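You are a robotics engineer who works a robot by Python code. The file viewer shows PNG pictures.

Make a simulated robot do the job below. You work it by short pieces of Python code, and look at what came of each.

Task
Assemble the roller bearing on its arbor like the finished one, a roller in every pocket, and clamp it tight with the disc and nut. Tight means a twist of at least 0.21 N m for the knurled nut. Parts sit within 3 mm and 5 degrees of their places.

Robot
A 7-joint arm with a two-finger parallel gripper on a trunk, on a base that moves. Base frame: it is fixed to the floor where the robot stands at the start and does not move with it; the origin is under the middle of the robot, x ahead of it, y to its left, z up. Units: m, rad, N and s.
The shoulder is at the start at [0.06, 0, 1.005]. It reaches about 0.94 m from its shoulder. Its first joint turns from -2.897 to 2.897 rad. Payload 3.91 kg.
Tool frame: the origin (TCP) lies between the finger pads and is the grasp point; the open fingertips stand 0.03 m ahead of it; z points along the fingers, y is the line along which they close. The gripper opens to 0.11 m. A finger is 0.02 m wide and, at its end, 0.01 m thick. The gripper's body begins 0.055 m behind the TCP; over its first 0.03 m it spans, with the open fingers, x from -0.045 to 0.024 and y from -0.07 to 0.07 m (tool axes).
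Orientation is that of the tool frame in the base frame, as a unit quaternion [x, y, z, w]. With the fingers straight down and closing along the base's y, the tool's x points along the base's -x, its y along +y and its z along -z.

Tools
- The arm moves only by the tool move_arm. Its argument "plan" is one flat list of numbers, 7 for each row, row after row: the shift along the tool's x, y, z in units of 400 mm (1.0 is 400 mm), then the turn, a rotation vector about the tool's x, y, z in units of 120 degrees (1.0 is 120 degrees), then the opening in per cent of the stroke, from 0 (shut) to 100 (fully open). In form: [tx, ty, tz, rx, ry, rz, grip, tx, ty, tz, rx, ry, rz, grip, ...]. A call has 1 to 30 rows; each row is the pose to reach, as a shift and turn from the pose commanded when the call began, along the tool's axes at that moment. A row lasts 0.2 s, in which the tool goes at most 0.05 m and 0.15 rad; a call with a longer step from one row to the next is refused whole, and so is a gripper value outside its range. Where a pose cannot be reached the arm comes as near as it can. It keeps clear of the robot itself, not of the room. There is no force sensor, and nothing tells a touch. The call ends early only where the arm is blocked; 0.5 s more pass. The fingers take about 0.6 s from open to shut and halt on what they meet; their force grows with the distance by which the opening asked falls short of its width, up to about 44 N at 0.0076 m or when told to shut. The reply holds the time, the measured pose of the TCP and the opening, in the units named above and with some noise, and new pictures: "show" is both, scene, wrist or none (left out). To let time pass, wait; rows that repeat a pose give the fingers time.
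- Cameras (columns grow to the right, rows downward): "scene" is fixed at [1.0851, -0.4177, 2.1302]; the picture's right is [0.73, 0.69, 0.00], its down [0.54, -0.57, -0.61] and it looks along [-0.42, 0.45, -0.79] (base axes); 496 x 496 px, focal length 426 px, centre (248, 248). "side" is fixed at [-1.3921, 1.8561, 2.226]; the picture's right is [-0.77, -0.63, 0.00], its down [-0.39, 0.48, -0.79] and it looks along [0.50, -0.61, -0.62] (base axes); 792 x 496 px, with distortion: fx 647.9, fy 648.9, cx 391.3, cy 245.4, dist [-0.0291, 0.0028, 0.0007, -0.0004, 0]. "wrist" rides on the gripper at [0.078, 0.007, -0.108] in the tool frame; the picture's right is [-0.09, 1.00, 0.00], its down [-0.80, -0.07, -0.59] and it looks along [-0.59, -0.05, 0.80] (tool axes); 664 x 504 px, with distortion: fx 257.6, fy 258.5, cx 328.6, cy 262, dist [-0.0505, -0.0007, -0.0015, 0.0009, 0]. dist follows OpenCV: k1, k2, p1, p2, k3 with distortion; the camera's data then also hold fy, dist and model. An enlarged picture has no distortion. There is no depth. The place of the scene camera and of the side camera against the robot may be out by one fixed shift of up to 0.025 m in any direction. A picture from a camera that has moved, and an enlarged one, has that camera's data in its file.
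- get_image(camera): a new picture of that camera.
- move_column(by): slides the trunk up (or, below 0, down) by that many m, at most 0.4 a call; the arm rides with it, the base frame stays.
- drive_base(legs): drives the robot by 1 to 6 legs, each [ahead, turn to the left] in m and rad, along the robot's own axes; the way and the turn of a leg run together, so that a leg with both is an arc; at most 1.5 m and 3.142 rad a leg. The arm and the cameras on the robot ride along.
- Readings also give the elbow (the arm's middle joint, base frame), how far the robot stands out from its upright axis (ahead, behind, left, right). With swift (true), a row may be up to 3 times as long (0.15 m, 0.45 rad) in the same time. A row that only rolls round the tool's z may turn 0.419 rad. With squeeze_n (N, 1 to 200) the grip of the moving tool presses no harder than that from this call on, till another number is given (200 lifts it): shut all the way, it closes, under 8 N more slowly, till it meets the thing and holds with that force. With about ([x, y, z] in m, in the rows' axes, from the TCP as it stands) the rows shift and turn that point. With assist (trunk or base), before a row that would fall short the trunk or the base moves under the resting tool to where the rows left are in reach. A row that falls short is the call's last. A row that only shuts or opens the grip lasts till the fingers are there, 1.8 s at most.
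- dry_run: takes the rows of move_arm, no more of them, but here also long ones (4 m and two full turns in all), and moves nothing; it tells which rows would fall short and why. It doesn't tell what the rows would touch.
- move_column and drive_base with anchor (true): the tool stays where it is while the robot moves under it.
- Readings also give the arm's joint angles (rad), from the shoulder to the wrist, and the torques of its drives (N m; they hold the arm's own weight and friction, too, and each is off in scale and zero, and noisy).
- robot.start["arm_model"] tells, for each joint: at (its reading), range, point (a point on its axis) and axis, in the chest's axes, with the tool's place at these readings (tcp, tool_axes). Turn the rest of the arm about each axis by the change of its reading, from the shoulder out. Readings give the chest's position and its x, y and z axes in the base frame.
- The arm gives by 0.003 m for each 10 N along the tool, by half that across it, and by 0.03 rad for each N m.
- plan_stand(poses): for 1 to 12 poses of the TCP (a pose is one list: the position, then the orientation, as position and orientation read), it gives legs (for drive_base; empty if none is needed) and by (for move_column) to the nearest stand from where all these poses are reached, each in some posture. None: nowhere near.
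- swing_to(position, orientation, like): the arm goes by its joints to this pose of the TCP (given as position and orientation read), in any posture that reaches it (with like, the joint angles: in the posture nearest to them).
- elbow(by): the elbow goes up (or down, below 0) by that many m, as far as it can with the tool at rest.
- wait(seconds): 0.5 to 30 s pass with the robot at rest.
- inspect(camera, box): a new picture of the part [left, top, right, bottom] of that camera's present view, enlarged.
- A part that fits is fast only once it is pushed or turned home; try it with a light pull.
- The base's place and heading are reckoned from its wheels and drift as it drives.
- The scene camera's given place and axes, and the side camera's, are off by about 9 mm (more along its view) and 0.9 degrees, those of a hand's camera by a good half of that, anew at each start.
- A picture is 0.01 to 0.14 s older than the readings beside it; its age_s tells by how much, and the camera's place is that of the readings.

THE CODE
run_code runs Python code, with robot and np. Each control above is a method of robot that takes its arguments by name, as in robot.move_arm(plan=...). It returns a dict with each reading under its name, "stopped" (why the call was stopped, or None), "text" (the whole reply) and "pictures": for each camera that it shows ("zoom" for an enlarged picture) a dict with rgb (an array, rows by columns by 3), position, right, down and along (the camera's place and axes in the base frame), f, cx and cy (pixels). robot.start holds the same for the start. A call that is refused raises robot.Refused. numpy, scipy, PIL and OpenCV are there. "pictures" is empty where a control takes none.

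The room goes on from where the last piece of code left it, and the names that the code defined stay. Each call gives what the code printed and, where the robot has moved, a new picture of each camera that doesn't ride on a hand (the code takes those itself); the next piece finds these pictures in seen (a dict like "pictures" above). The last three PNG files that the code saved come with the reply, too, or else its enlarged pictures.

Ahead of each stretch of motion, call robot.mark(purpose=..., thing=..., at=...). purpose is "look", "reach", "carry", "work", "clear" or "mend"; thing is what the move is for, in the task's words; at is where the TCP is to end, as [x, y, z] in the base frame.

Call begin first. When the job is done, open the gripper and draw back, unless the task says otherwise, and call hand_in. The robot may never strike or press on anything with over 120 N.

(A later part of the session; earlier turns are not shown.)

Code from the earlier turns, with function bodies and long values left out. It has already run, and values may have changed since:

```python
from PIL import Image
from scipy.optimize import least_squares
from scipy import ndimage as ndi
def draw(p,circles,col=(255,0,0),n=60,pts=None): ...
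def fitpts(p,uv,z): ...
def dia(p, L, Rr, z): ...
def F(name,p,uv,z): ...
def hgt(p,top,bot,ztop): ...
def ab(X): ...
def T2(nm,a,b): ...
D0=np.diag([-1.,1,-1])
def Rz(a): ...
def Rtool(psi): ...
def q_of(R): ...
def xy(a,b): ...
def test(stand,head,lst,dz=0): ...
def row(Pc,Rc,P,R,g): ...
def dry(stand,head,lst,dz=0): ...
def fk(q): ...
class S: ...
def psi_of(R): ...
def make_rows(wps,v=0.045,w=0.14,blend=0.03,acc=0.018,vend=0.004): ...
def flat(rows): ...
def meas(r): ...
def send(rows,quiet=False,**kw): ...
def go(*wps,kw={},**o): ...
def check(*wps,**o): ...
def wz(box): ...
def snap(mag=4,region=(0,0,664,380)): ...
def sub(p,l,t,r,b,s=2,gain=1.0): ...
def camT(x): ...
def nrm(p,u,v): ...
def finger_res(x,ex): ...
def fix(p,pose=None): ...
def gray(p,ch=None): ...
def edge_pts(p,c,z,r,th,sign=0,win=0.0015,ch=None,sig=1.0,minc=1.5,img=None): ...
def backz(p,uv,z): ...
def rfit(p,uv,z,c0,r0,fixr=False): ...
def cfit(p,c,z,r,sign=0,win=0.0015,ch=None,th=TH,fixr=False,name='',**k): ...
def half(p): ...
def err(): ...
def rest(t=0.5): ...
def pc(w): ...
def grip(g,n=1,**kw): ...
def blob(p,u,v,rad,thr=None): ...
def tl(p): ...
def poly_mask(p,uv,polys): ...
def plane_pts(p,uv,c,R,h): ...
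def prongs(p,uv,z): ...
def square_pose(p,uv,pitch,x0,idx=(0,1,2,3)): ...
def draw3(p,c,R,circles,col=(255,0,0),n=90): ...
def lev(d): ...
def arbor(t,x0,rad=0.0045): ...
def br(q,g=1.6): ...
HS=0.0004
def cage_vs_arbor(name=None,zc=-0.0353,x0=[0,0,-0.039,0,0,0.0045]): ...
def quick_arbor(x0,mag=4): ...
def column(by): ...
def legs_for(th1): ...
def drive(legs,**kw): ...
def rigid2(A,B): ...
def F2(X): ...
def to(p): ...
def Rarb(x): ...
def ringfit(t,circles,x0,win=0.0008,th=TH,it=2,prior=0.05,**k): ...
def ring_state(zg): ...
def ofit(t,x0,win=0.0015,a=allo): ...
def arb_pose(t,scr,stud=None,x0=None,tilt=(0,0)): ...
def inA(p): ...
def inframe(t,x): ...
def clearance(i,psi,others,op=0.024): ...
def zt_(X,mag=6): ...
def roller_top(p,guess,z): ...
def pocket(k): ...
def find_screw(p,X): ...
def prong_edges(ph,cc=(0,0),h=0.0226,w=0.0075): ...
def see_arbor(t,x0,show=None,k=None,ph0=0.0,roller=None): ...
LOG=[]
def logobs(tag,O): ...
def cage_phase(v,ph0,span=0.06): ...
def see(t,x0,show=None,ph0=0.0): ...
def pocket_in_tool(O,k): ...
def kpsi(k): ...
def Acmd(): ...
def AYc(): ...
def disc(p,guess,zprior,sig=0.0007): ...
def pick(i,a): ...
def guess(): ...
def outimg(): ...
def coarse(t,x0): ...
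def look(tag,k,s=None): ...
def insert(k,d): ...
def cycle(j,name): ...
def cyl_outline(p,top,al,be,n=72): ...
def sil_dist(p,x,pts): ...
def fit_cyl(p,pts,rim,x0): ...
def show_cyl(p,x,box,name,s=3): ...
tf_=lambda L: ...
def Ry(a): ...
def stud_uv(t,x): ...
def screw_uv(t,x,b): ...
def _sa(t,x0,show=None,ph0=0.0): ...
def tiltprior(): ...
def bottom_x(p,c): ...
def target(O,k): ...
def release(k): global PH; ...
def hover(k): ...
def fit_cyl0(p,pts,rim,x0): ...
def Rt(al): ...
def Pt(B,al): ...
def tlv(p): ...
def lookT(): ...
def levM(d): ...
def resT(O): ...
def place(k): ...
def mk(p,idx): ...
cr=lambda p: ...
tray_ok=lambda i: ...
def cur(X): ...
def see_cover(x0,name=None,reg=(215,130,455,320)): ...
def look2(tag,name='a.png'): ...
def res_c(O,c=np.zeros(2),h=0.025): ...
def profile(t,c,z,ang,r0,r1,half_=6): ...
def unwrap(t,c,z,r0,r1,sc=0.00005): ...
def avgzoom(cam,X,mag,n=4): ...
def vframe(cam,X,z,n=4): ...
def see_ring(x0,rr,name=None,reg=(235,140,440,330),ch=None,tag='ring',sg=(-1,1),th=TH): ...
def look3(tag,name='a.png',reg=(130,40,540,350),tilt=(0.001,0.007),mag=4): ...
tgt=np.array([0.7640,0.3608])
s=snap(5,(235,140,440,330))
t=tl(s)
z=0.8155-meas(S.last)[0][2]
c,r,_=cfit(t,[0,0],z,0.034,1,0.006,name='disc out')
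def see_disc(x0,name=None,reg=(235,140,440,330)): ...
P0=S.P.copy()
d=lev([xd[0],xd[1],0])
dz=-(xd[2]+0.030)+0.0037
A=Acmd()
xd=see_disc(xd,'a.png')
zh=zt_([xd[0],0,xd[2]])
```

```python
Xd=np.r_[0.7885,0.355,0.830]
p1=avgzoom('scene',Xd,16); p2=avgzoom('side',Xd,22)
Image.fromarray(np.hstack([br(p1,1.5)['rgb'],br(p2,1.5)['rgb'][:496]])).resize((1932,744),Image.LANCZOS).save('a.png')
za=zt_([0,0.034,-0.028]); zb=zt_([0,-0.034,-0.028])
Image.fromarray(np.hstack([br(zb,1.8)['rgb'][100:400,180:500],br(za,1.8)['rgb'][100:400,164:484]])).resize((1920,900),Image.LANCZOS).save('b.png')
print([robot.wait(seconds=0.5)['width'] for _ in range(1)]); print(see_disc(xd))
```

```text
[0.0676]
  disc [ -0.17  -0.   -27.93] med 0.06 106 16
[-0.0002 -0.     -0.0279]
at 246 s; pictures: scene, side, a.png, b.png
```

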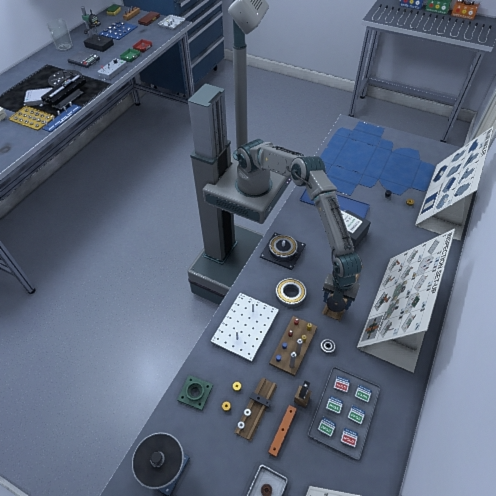

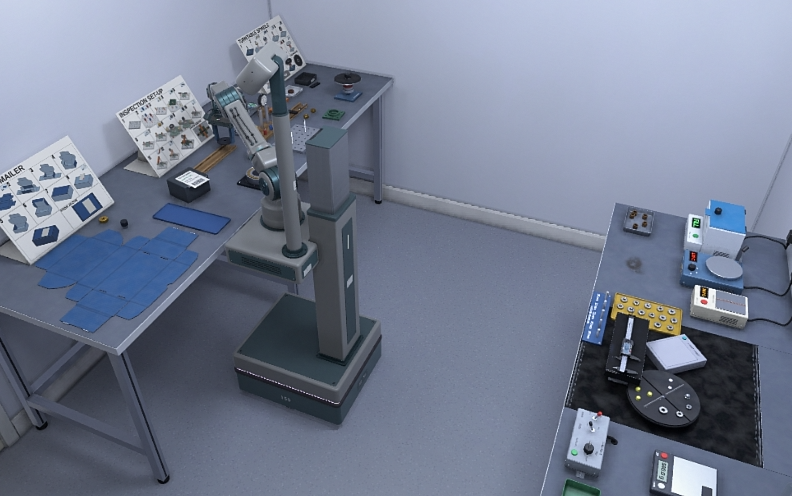

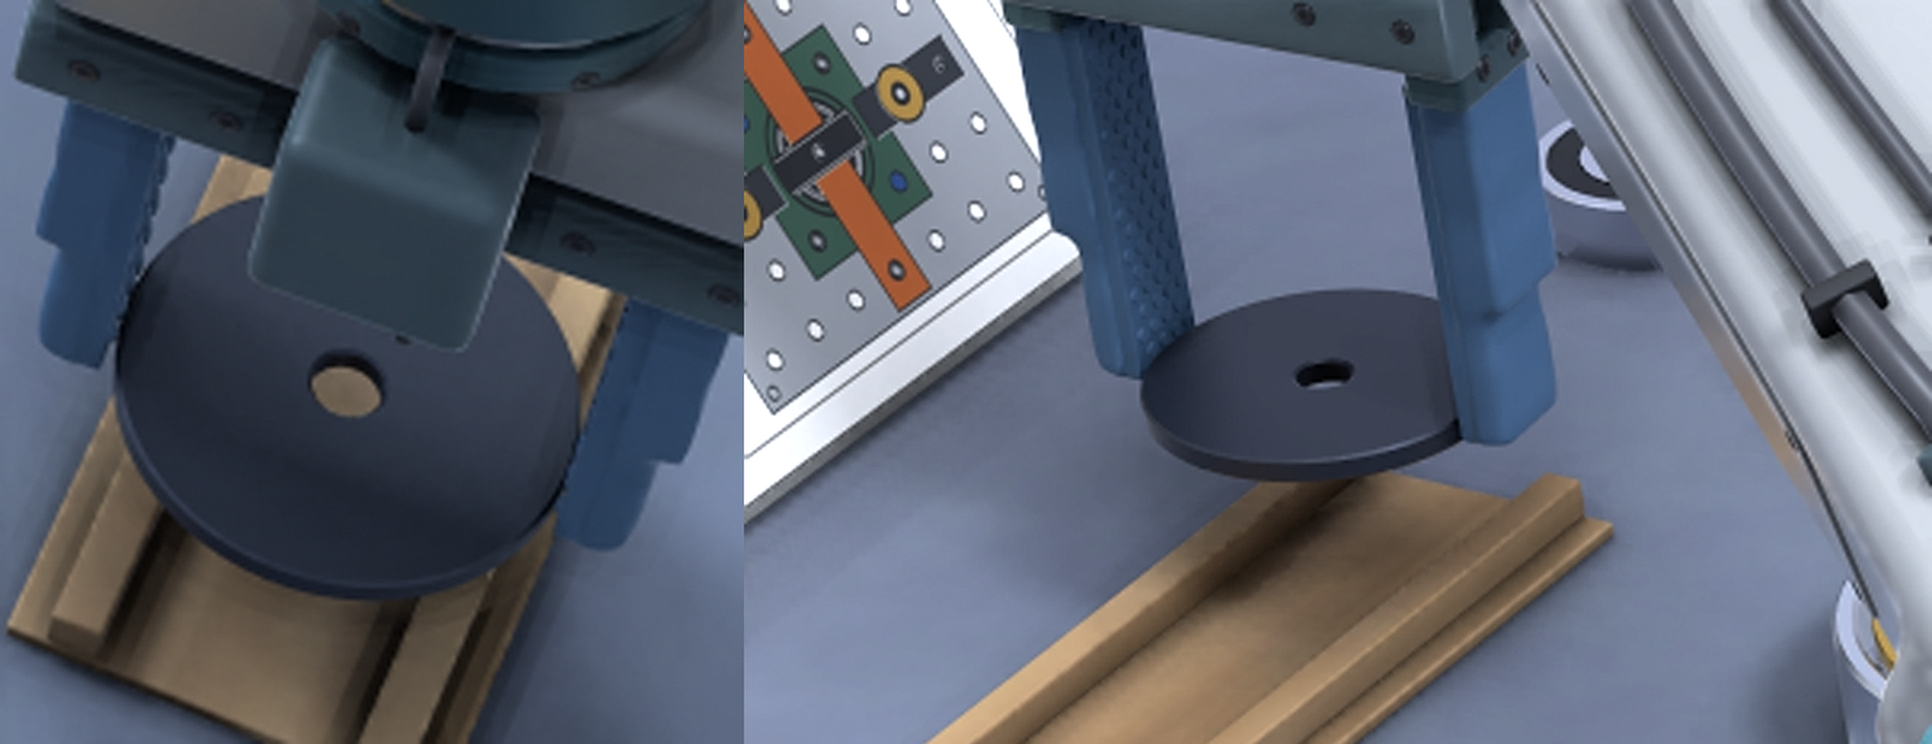

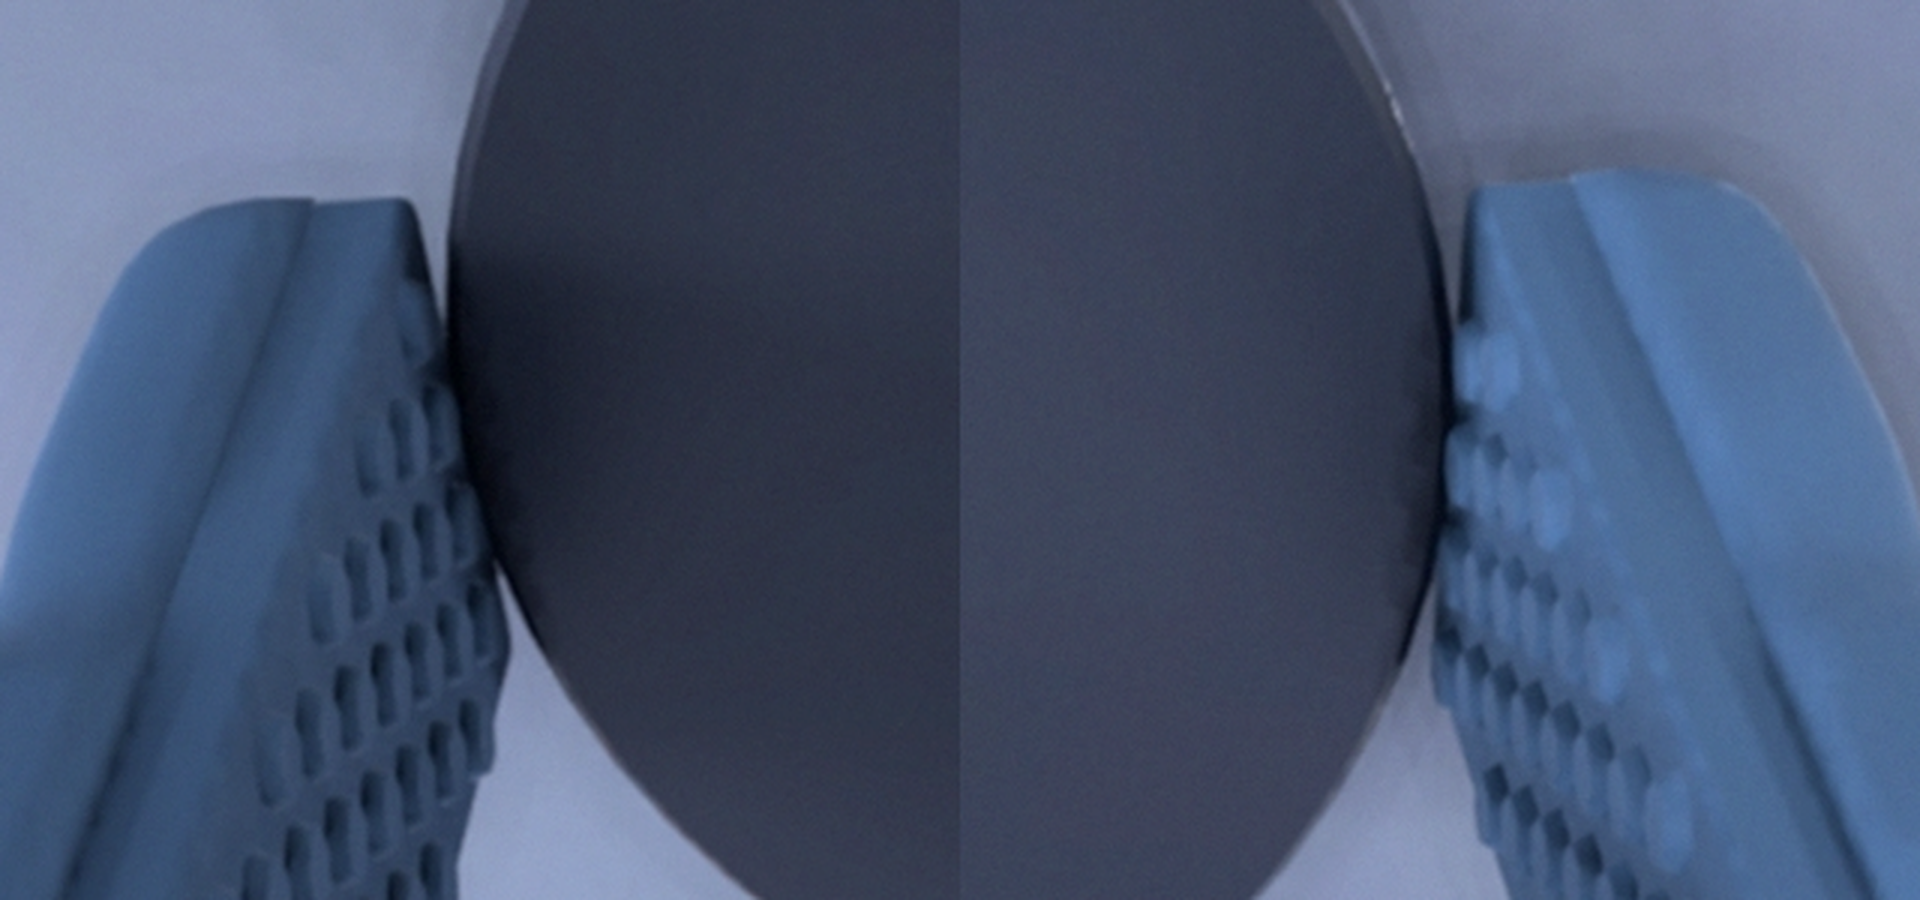

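```python
A=Acmd(); u=(A[:2]-S.P[:2]); u/=np.linalg.norm(u); print(A)
zt=A[2]-HS+0.054+0.006+0.0332
go(dict(p=[*(S.P[:2]+0.08*u),0.911],b=0.04,v=0.035),dict(p=[*A[:2],0.911],b=0.012,v=0.04),dict(p=[*A[:2],zt],v=0.015))
O=look3('disc'); xd=see_disc(xd)
def res_s(O,c,zb):
    st=O['x'][:3]+Rarb(O['x'])@[0,0,0.054-HS]+[-0.0004,0,0]; r_=st[:2]-c; n=((S.R@D0).T@(LOG[-1][2]-Acmd()))[:2]
    print('  residual',np.round(r_*1e3,2),'noise',np.round(n*1e3,2),'gap over stud %.1f'%((zb-st[2])*1e3)); return r_,n,zb-st[2]
r_,n,gap=res_s(O,np.zeros(2),-0.0332)
zh=zt_([0,0,-0.028]); Image.fromarray(br(zh,1.6)['rgb']).resize((1328,1008),Image.LANCZOS).save('b.png')
```

```text
[0.4568 0.4274 0.8072]
t=249.0 n 11 cmd [0.4568 0.4274 0.9   ] err mm [-3.6 -2.3  2.3] rot mrad [-4.4  0.6 -6.8] w 0.0676 q [0.367, 0.246, -0.449, 2.279, 0.175, 0.646, 0.564] tq [0.8, -8.34, -0.98, -8.61, 0.12, 0.23, 0.07] chest [0.0765, 0.5741, 1.0039] 
   screws [1, 2] res 0.00 [   0.7    1.5  -91.5    1.     7.  1513.8] stud [-0.15  0.42]
   arbor by cmd [458.4256 427.2817 808.5404] by meas [454.8461 424.9496 810.8256]
  disc [  0.01   0.01 -28.17] med 0.06 106 25
  residual [0.7  1.43] noise [0.65 1.32] gap over stud 4.7
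at 249 s; pictures: scene, side, a.png, b.png
```

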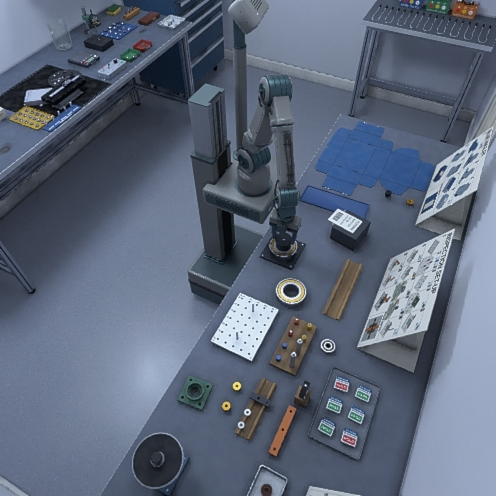

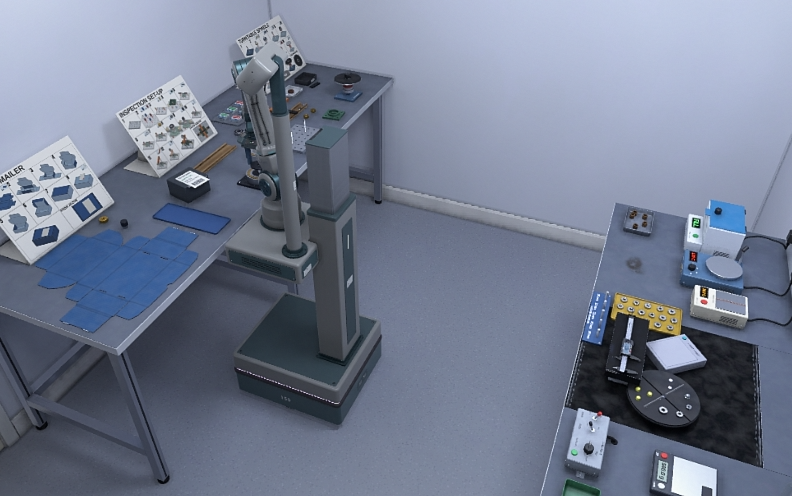

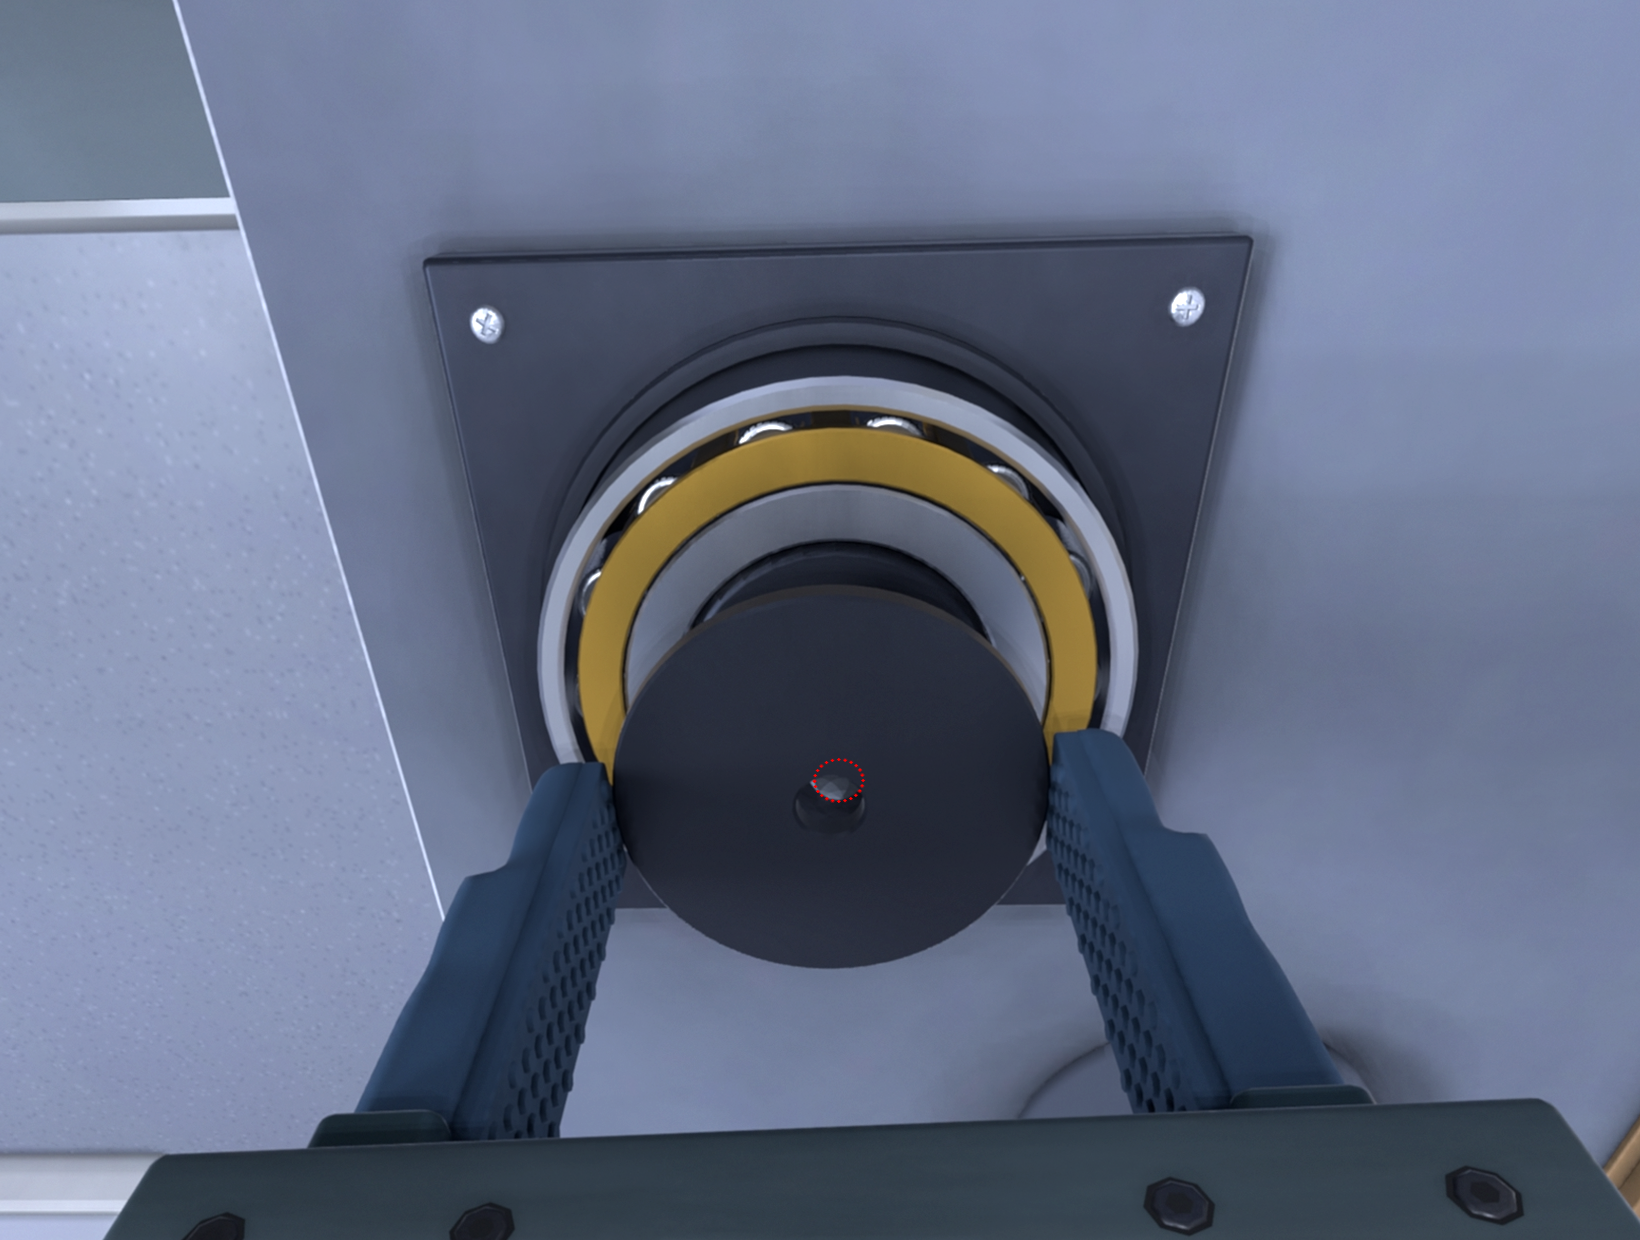

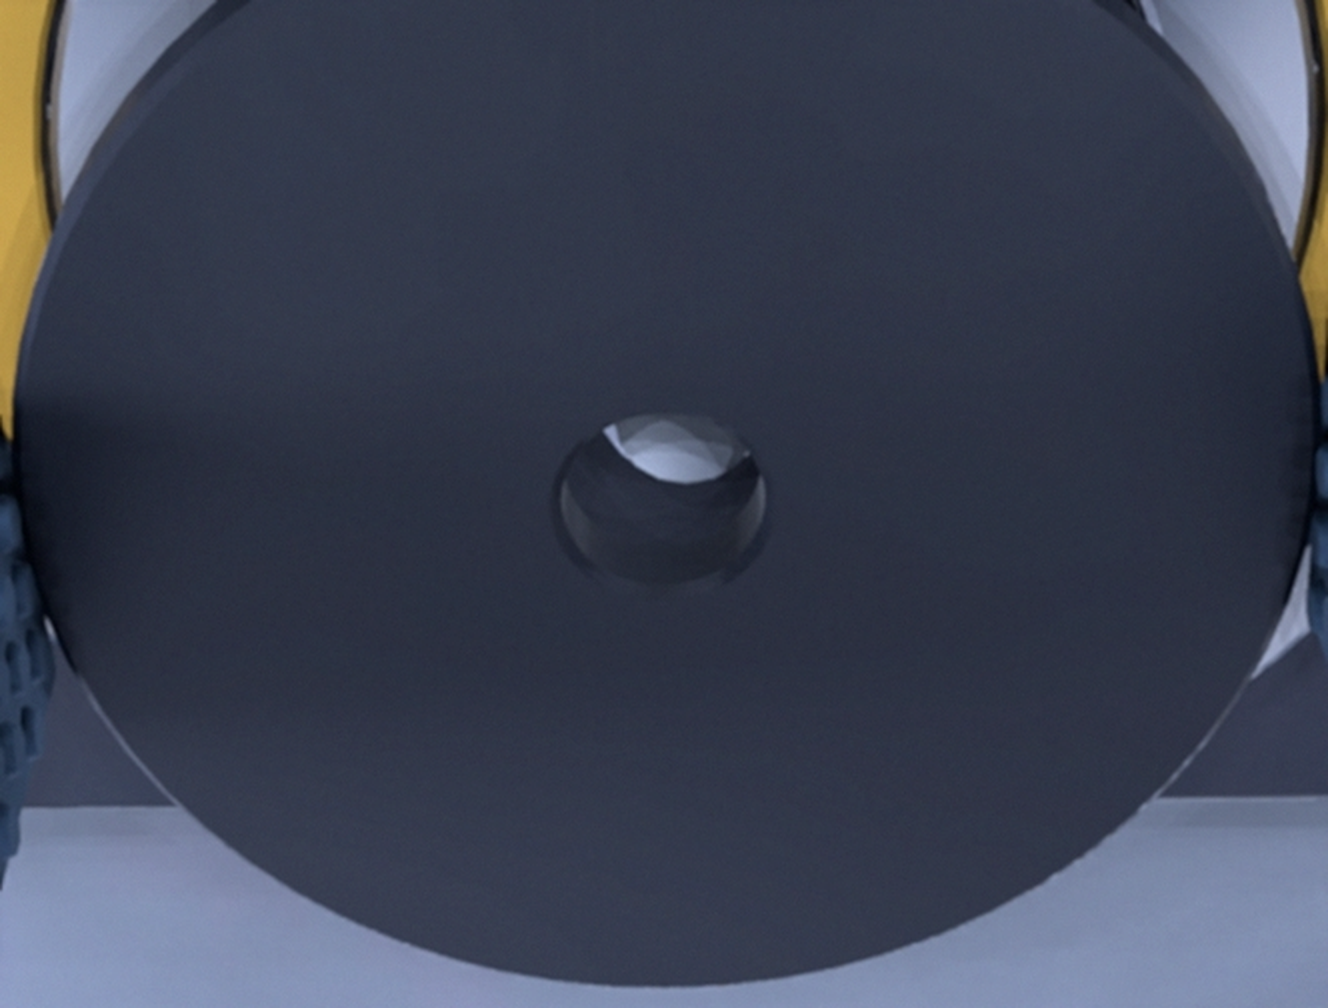

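```python
d=r_-0.3*n
send([(S.P+lev([d[0],d[1],0.0012-gap]),S.R,S.g)])
O=look3('disc'); r_,n,gap=res_s(O,np.zeros(2),-0.0332)
zh=zt_([0,0,-0.028]); Image.fromarray(br(zh,1.6)['rgb']).resize((1328,1008),Image.LANCZOS).save('a.png')
```

```text
t=249.6 n 1 cmd [0.4579 0.4273 0.8965] err mm [-3.1 -2.5  2.6] rot mrad [-4.4  0.6 -5.1] w 0.0676 q [0.368, 0.257, -0.445, 2.278, 0.182, 0.639, 0.56] tq [1.04, -7.98, -0.99, -7.83, 0.21, 0.03, 0.02] chest [0.0767, 0.574, 1.0039] 
   screws [1, 2] res 0.00 [   0.2   -0.1  -88.6    1.     7.  1513.2] stud [-0.13  0.43]
   arbor by cmd [457.9178 427.1362 807.9731] by meas [454.7901 424.6104 810.5341]
  residual [ 0.15 -0.13] noise [0.54 0.71] gap over stud 1.8
at 250 s; pictures: scene, side, a.png
```

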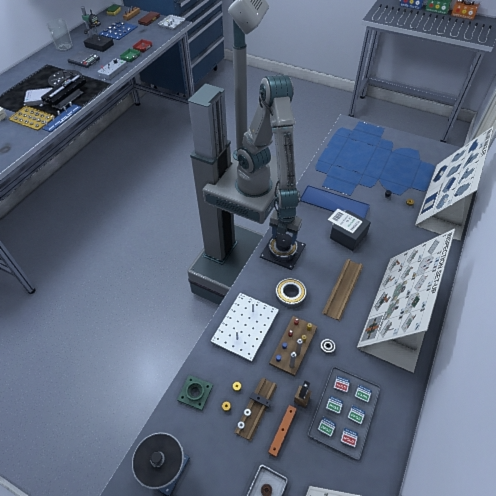

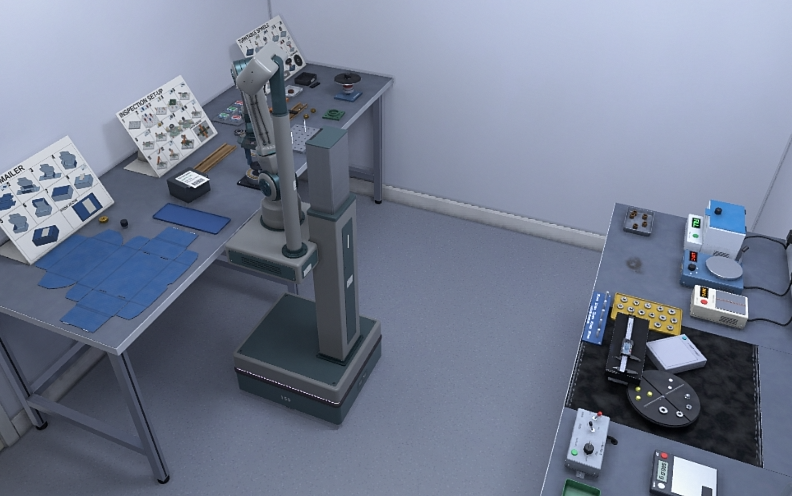

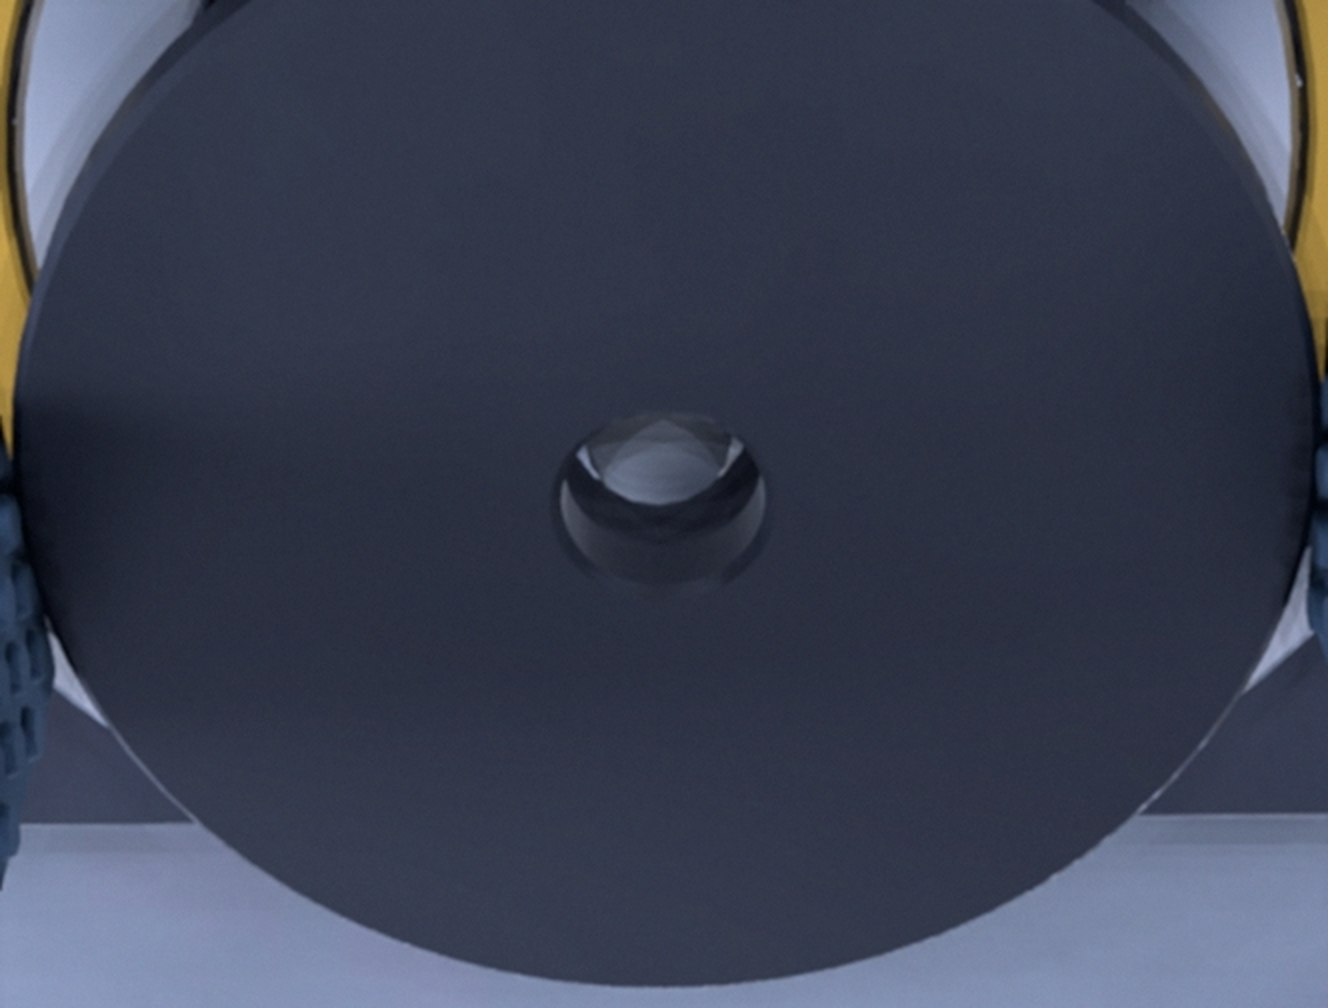

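```python
d=r_-0.3*n; tq0=np.array(S.last['joint torques'])
send([(S.P+lev([d[0],d[1],-0.010]),S.R,S.g)]); print(np.array(S.last['joint torques'])-tq0)
O=look3('rel'); r_,n,gap=res_s(O,np.zeros(2),-0.0332); xd=see_disc(xd)
zh=zt_([0,0,-0.028]); Image.fromarray(br(zh,1.6)['rgb']).resize((1328,1008),Image.LANCZOS).save('a.png')
```

```text
t=250.1 n 1 cmd [0.4576 0.4272 0.8865] err mm [-3.7 -3.3  2.1] rot mrad [-4.4  0.6 -6.8] w 0.0676 q [0.384, 0.281, -0.435, 2.285, 0.204, 0.609, 0.536] tq [0.19, -8.46, -1.52, -7.52, -0.01, 0.05, 0.09] chest [0.0766, 0.574, 1.0039] 
[-0.85 -0.48 -0.53  0.31 -0.22  0.02  0.07]
   screws [1, 2] res 0.00 [  -0.9    0.4  -78.     1.     7.  1515. ] stud [-0.06  0.4 ]
   arbor by cmd [457.7006 428.196  808.5045] by meas [453.9997 424.8804 810.5655]
  residual [-0.91  0.39] noise [-0.53  0.89] gap over stud -8.8
  disc [ -0.19  -0.02 -27.54] med 0.05 106 15
at 250 s; pictures: scene, side, a.png
```

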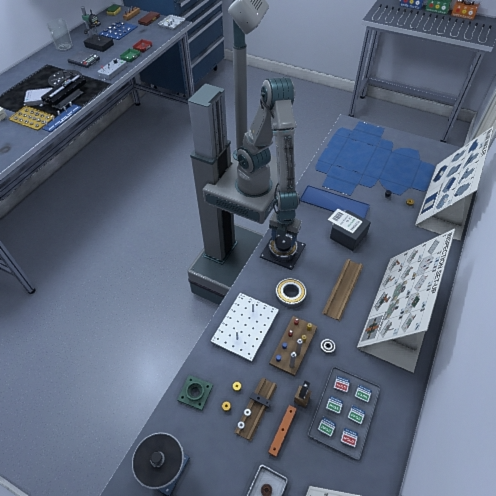

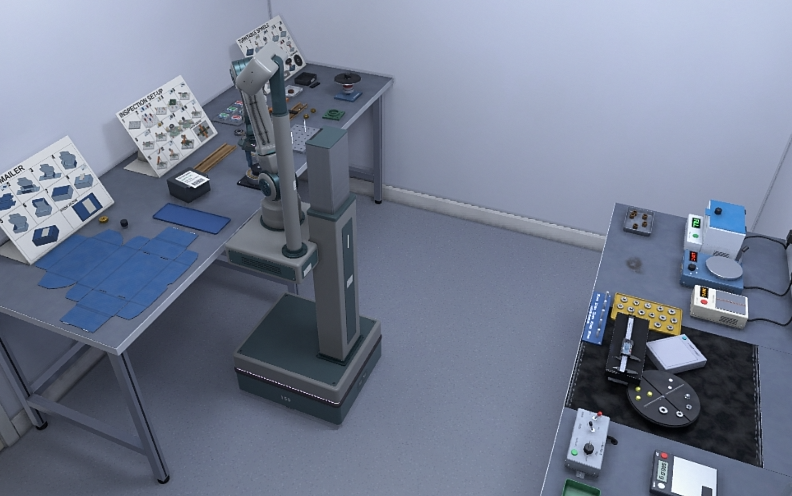

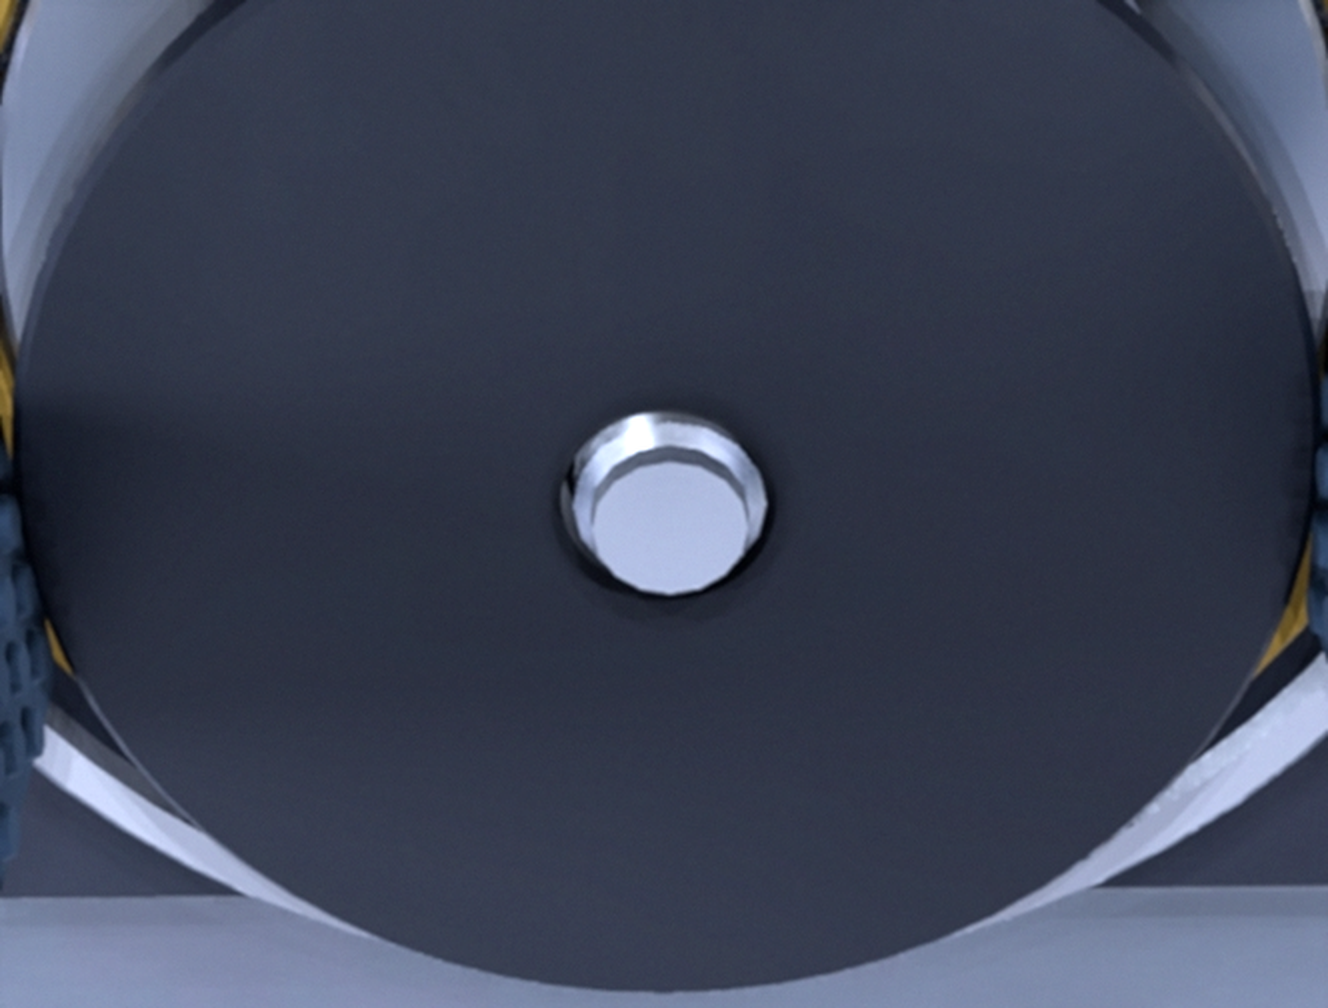

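```python
P0=S.P.copy(); d=lev([-0.0006,0.0001,0]); tq0=np.array(S.last['joint torques'])
send([(P0+d+[0,0,-0.0115],S.R,S.g),(P0+d+[0,0,-0.0180],S.R,S.g)]); print(np.array(S.last['joint torques'])-tq0)
O=look3('rel'); r_,n,gap=res_s(O,np.zeros(2),-0.0332); xd=see_disc(xd); print('disc top above screws %.1f'%((xd[2]-O['x'][2])*1e3))
```

```text
t=250.9 n 2 cmd [0.4575 0.4278 0.8685] err mm [-2.3 -2.9  2.1] rot mrad [-4.4  0.6 -6.8] w 0.0676 q [0.4, 0.323, -0.415, 2.295, 0.237, 0.562, 0.51] tq [-0.9, -8.37, -0.27, -8.28, 0.53, -0.14, 0.07] chest [0.0764, 0.5739, 1.0039] 
[-1.09  0.09  1.25 -0.76  0.54 -0.19 -0.02]
   screws [1, 2] res 0.00 [  -0.5   -0.6  -61.4    1.     7.  1514.4] stud [-0.06  0.37]
   arbor by cmd [456.7745 428.0653 807.1222] by meas [454.4943 425.1535 809.1832]
  residual [-0.51 -0.62] noise [-0.73 -0.02] gap over stud -25.4
  disc [ -0.5   -0.06 -27.27] med 0.08 104 19
disc top above screws 34.1
at 251 s; pictures: scene, side, a.png
```

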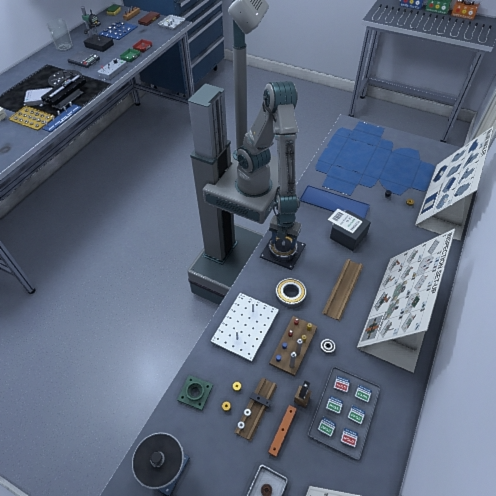

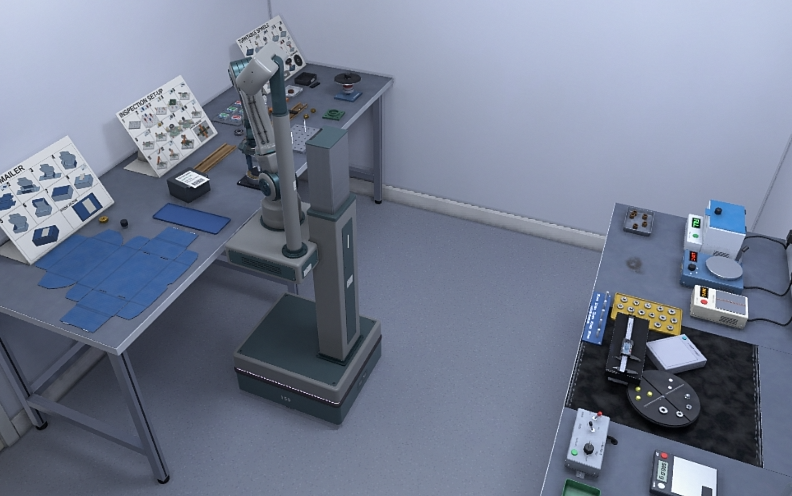

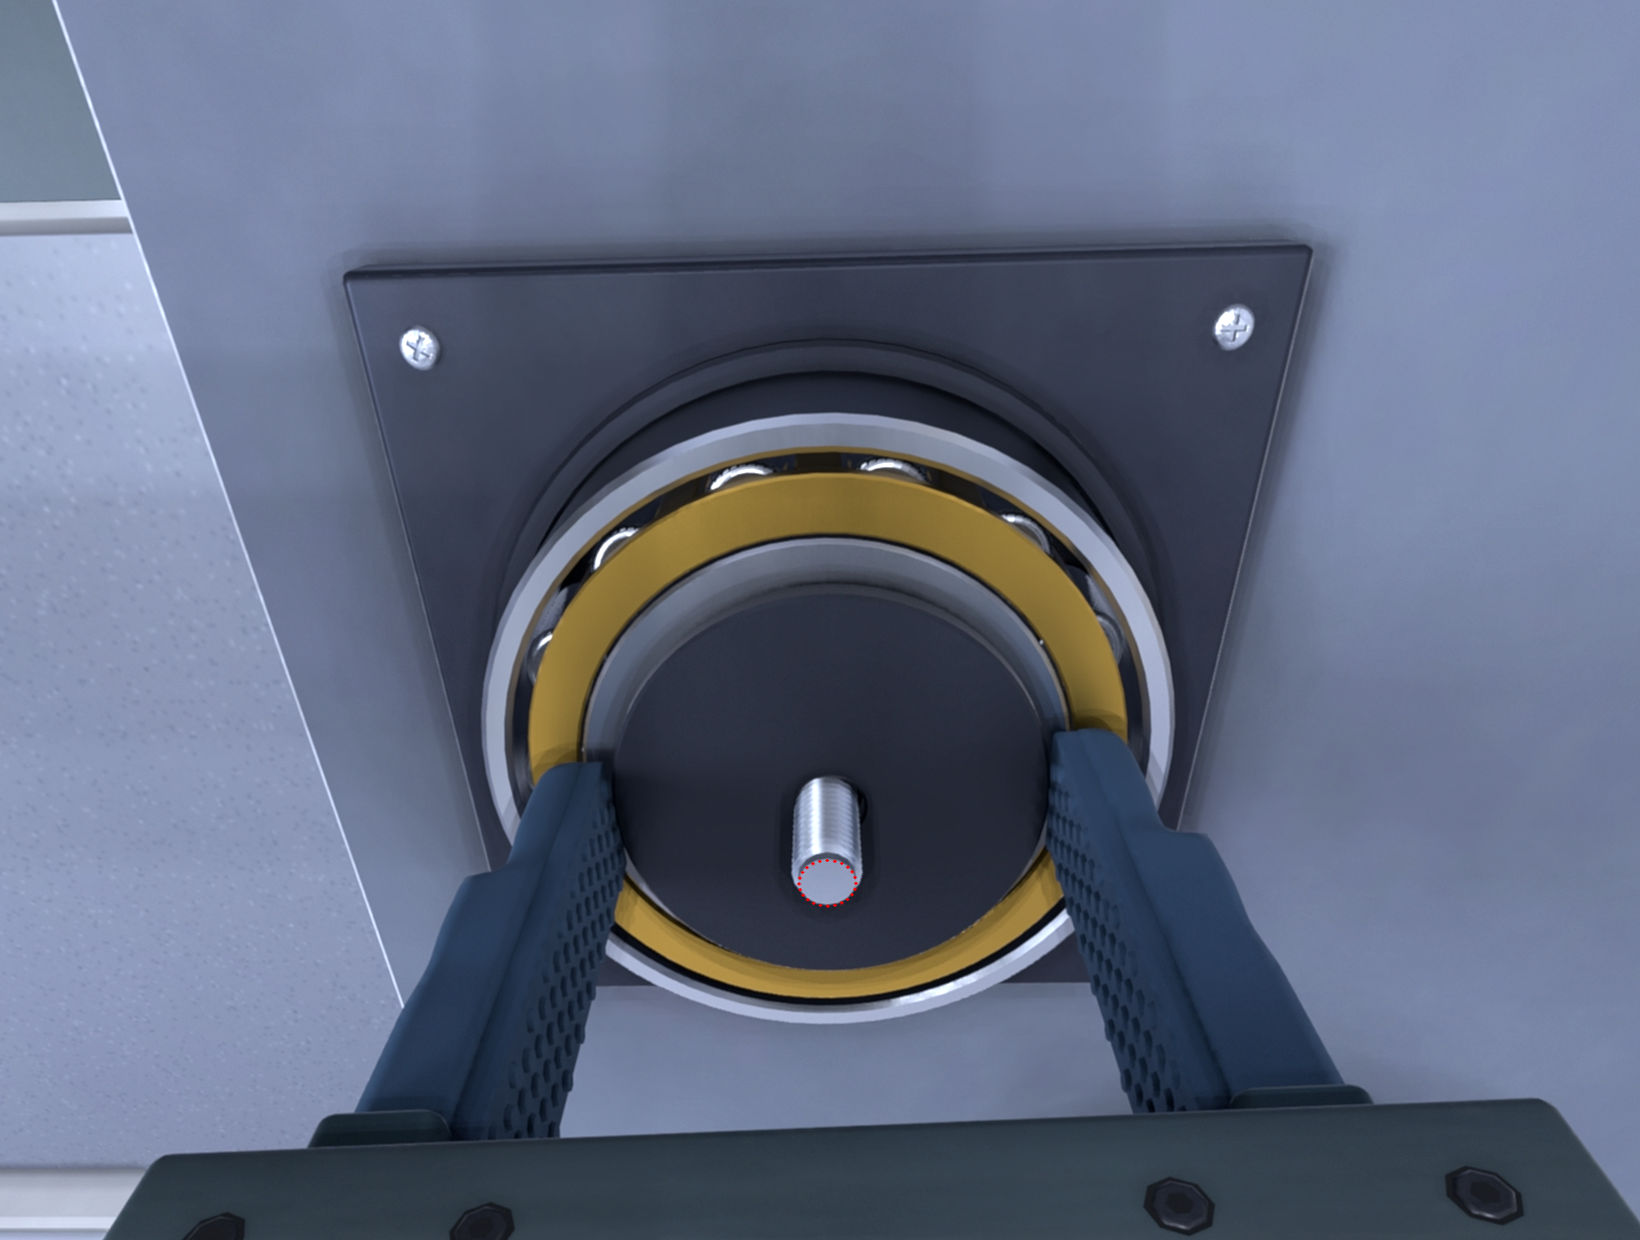

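```python
robot.mark(purpose='clear',thing='disc',at=[float(S.P[0]),float(S.P[1]),0.92])
grip(pc(0.080))
O=look3('rel'); xd=see_disc([-0.0005,0,-0.0285],'b.png'); print('disc top above screws %.1f'%((xd[2]-O['x'][2])*1e3))
pn=avgzoom('scene',[0.7146,1.0065,0.79],14); pn2=avgzoom('side',[0.7146,1.0065,0.79],14)
Image.fromarray(np.hstack([br(pn,1.4)['rgb'],br(pn2,1.4)['rgb'][:496]])).resize((1932,744),Image.LANCZOS).save('c.png')
```

```text
t=251.7 n 1 cmd [0.4575 0.4278 0.8685] err mm [-1.2 -2.5  3.7] rot mrad [-6.1  1.8 -6.8] w 0.0802 q [0.398, 0.325, -0.417, 2.293, 0.237, 0.562, 0.511] tq [1.07, -8.31, -1.29, -6.99, 0.15, 0.14, 0.01] chest [0.0766, 0.5741, 1.0039] 
   screws [1, 2, 3] res 0.09 [  -0.5   -1.2  -61.1    0.6    8.1 1513.8] stud [-0.21  0.39]
   arbor by cmd [456.1879 427.8669 807.4686] by meas [455.0077 425.3552 811.1296]
  disc [ -1.7   -0.65 -26.46] med 0.14 106 34
disc top above screws 34.6
at 252 s; pictures: scene, side, a.png, b.png, c.png
```

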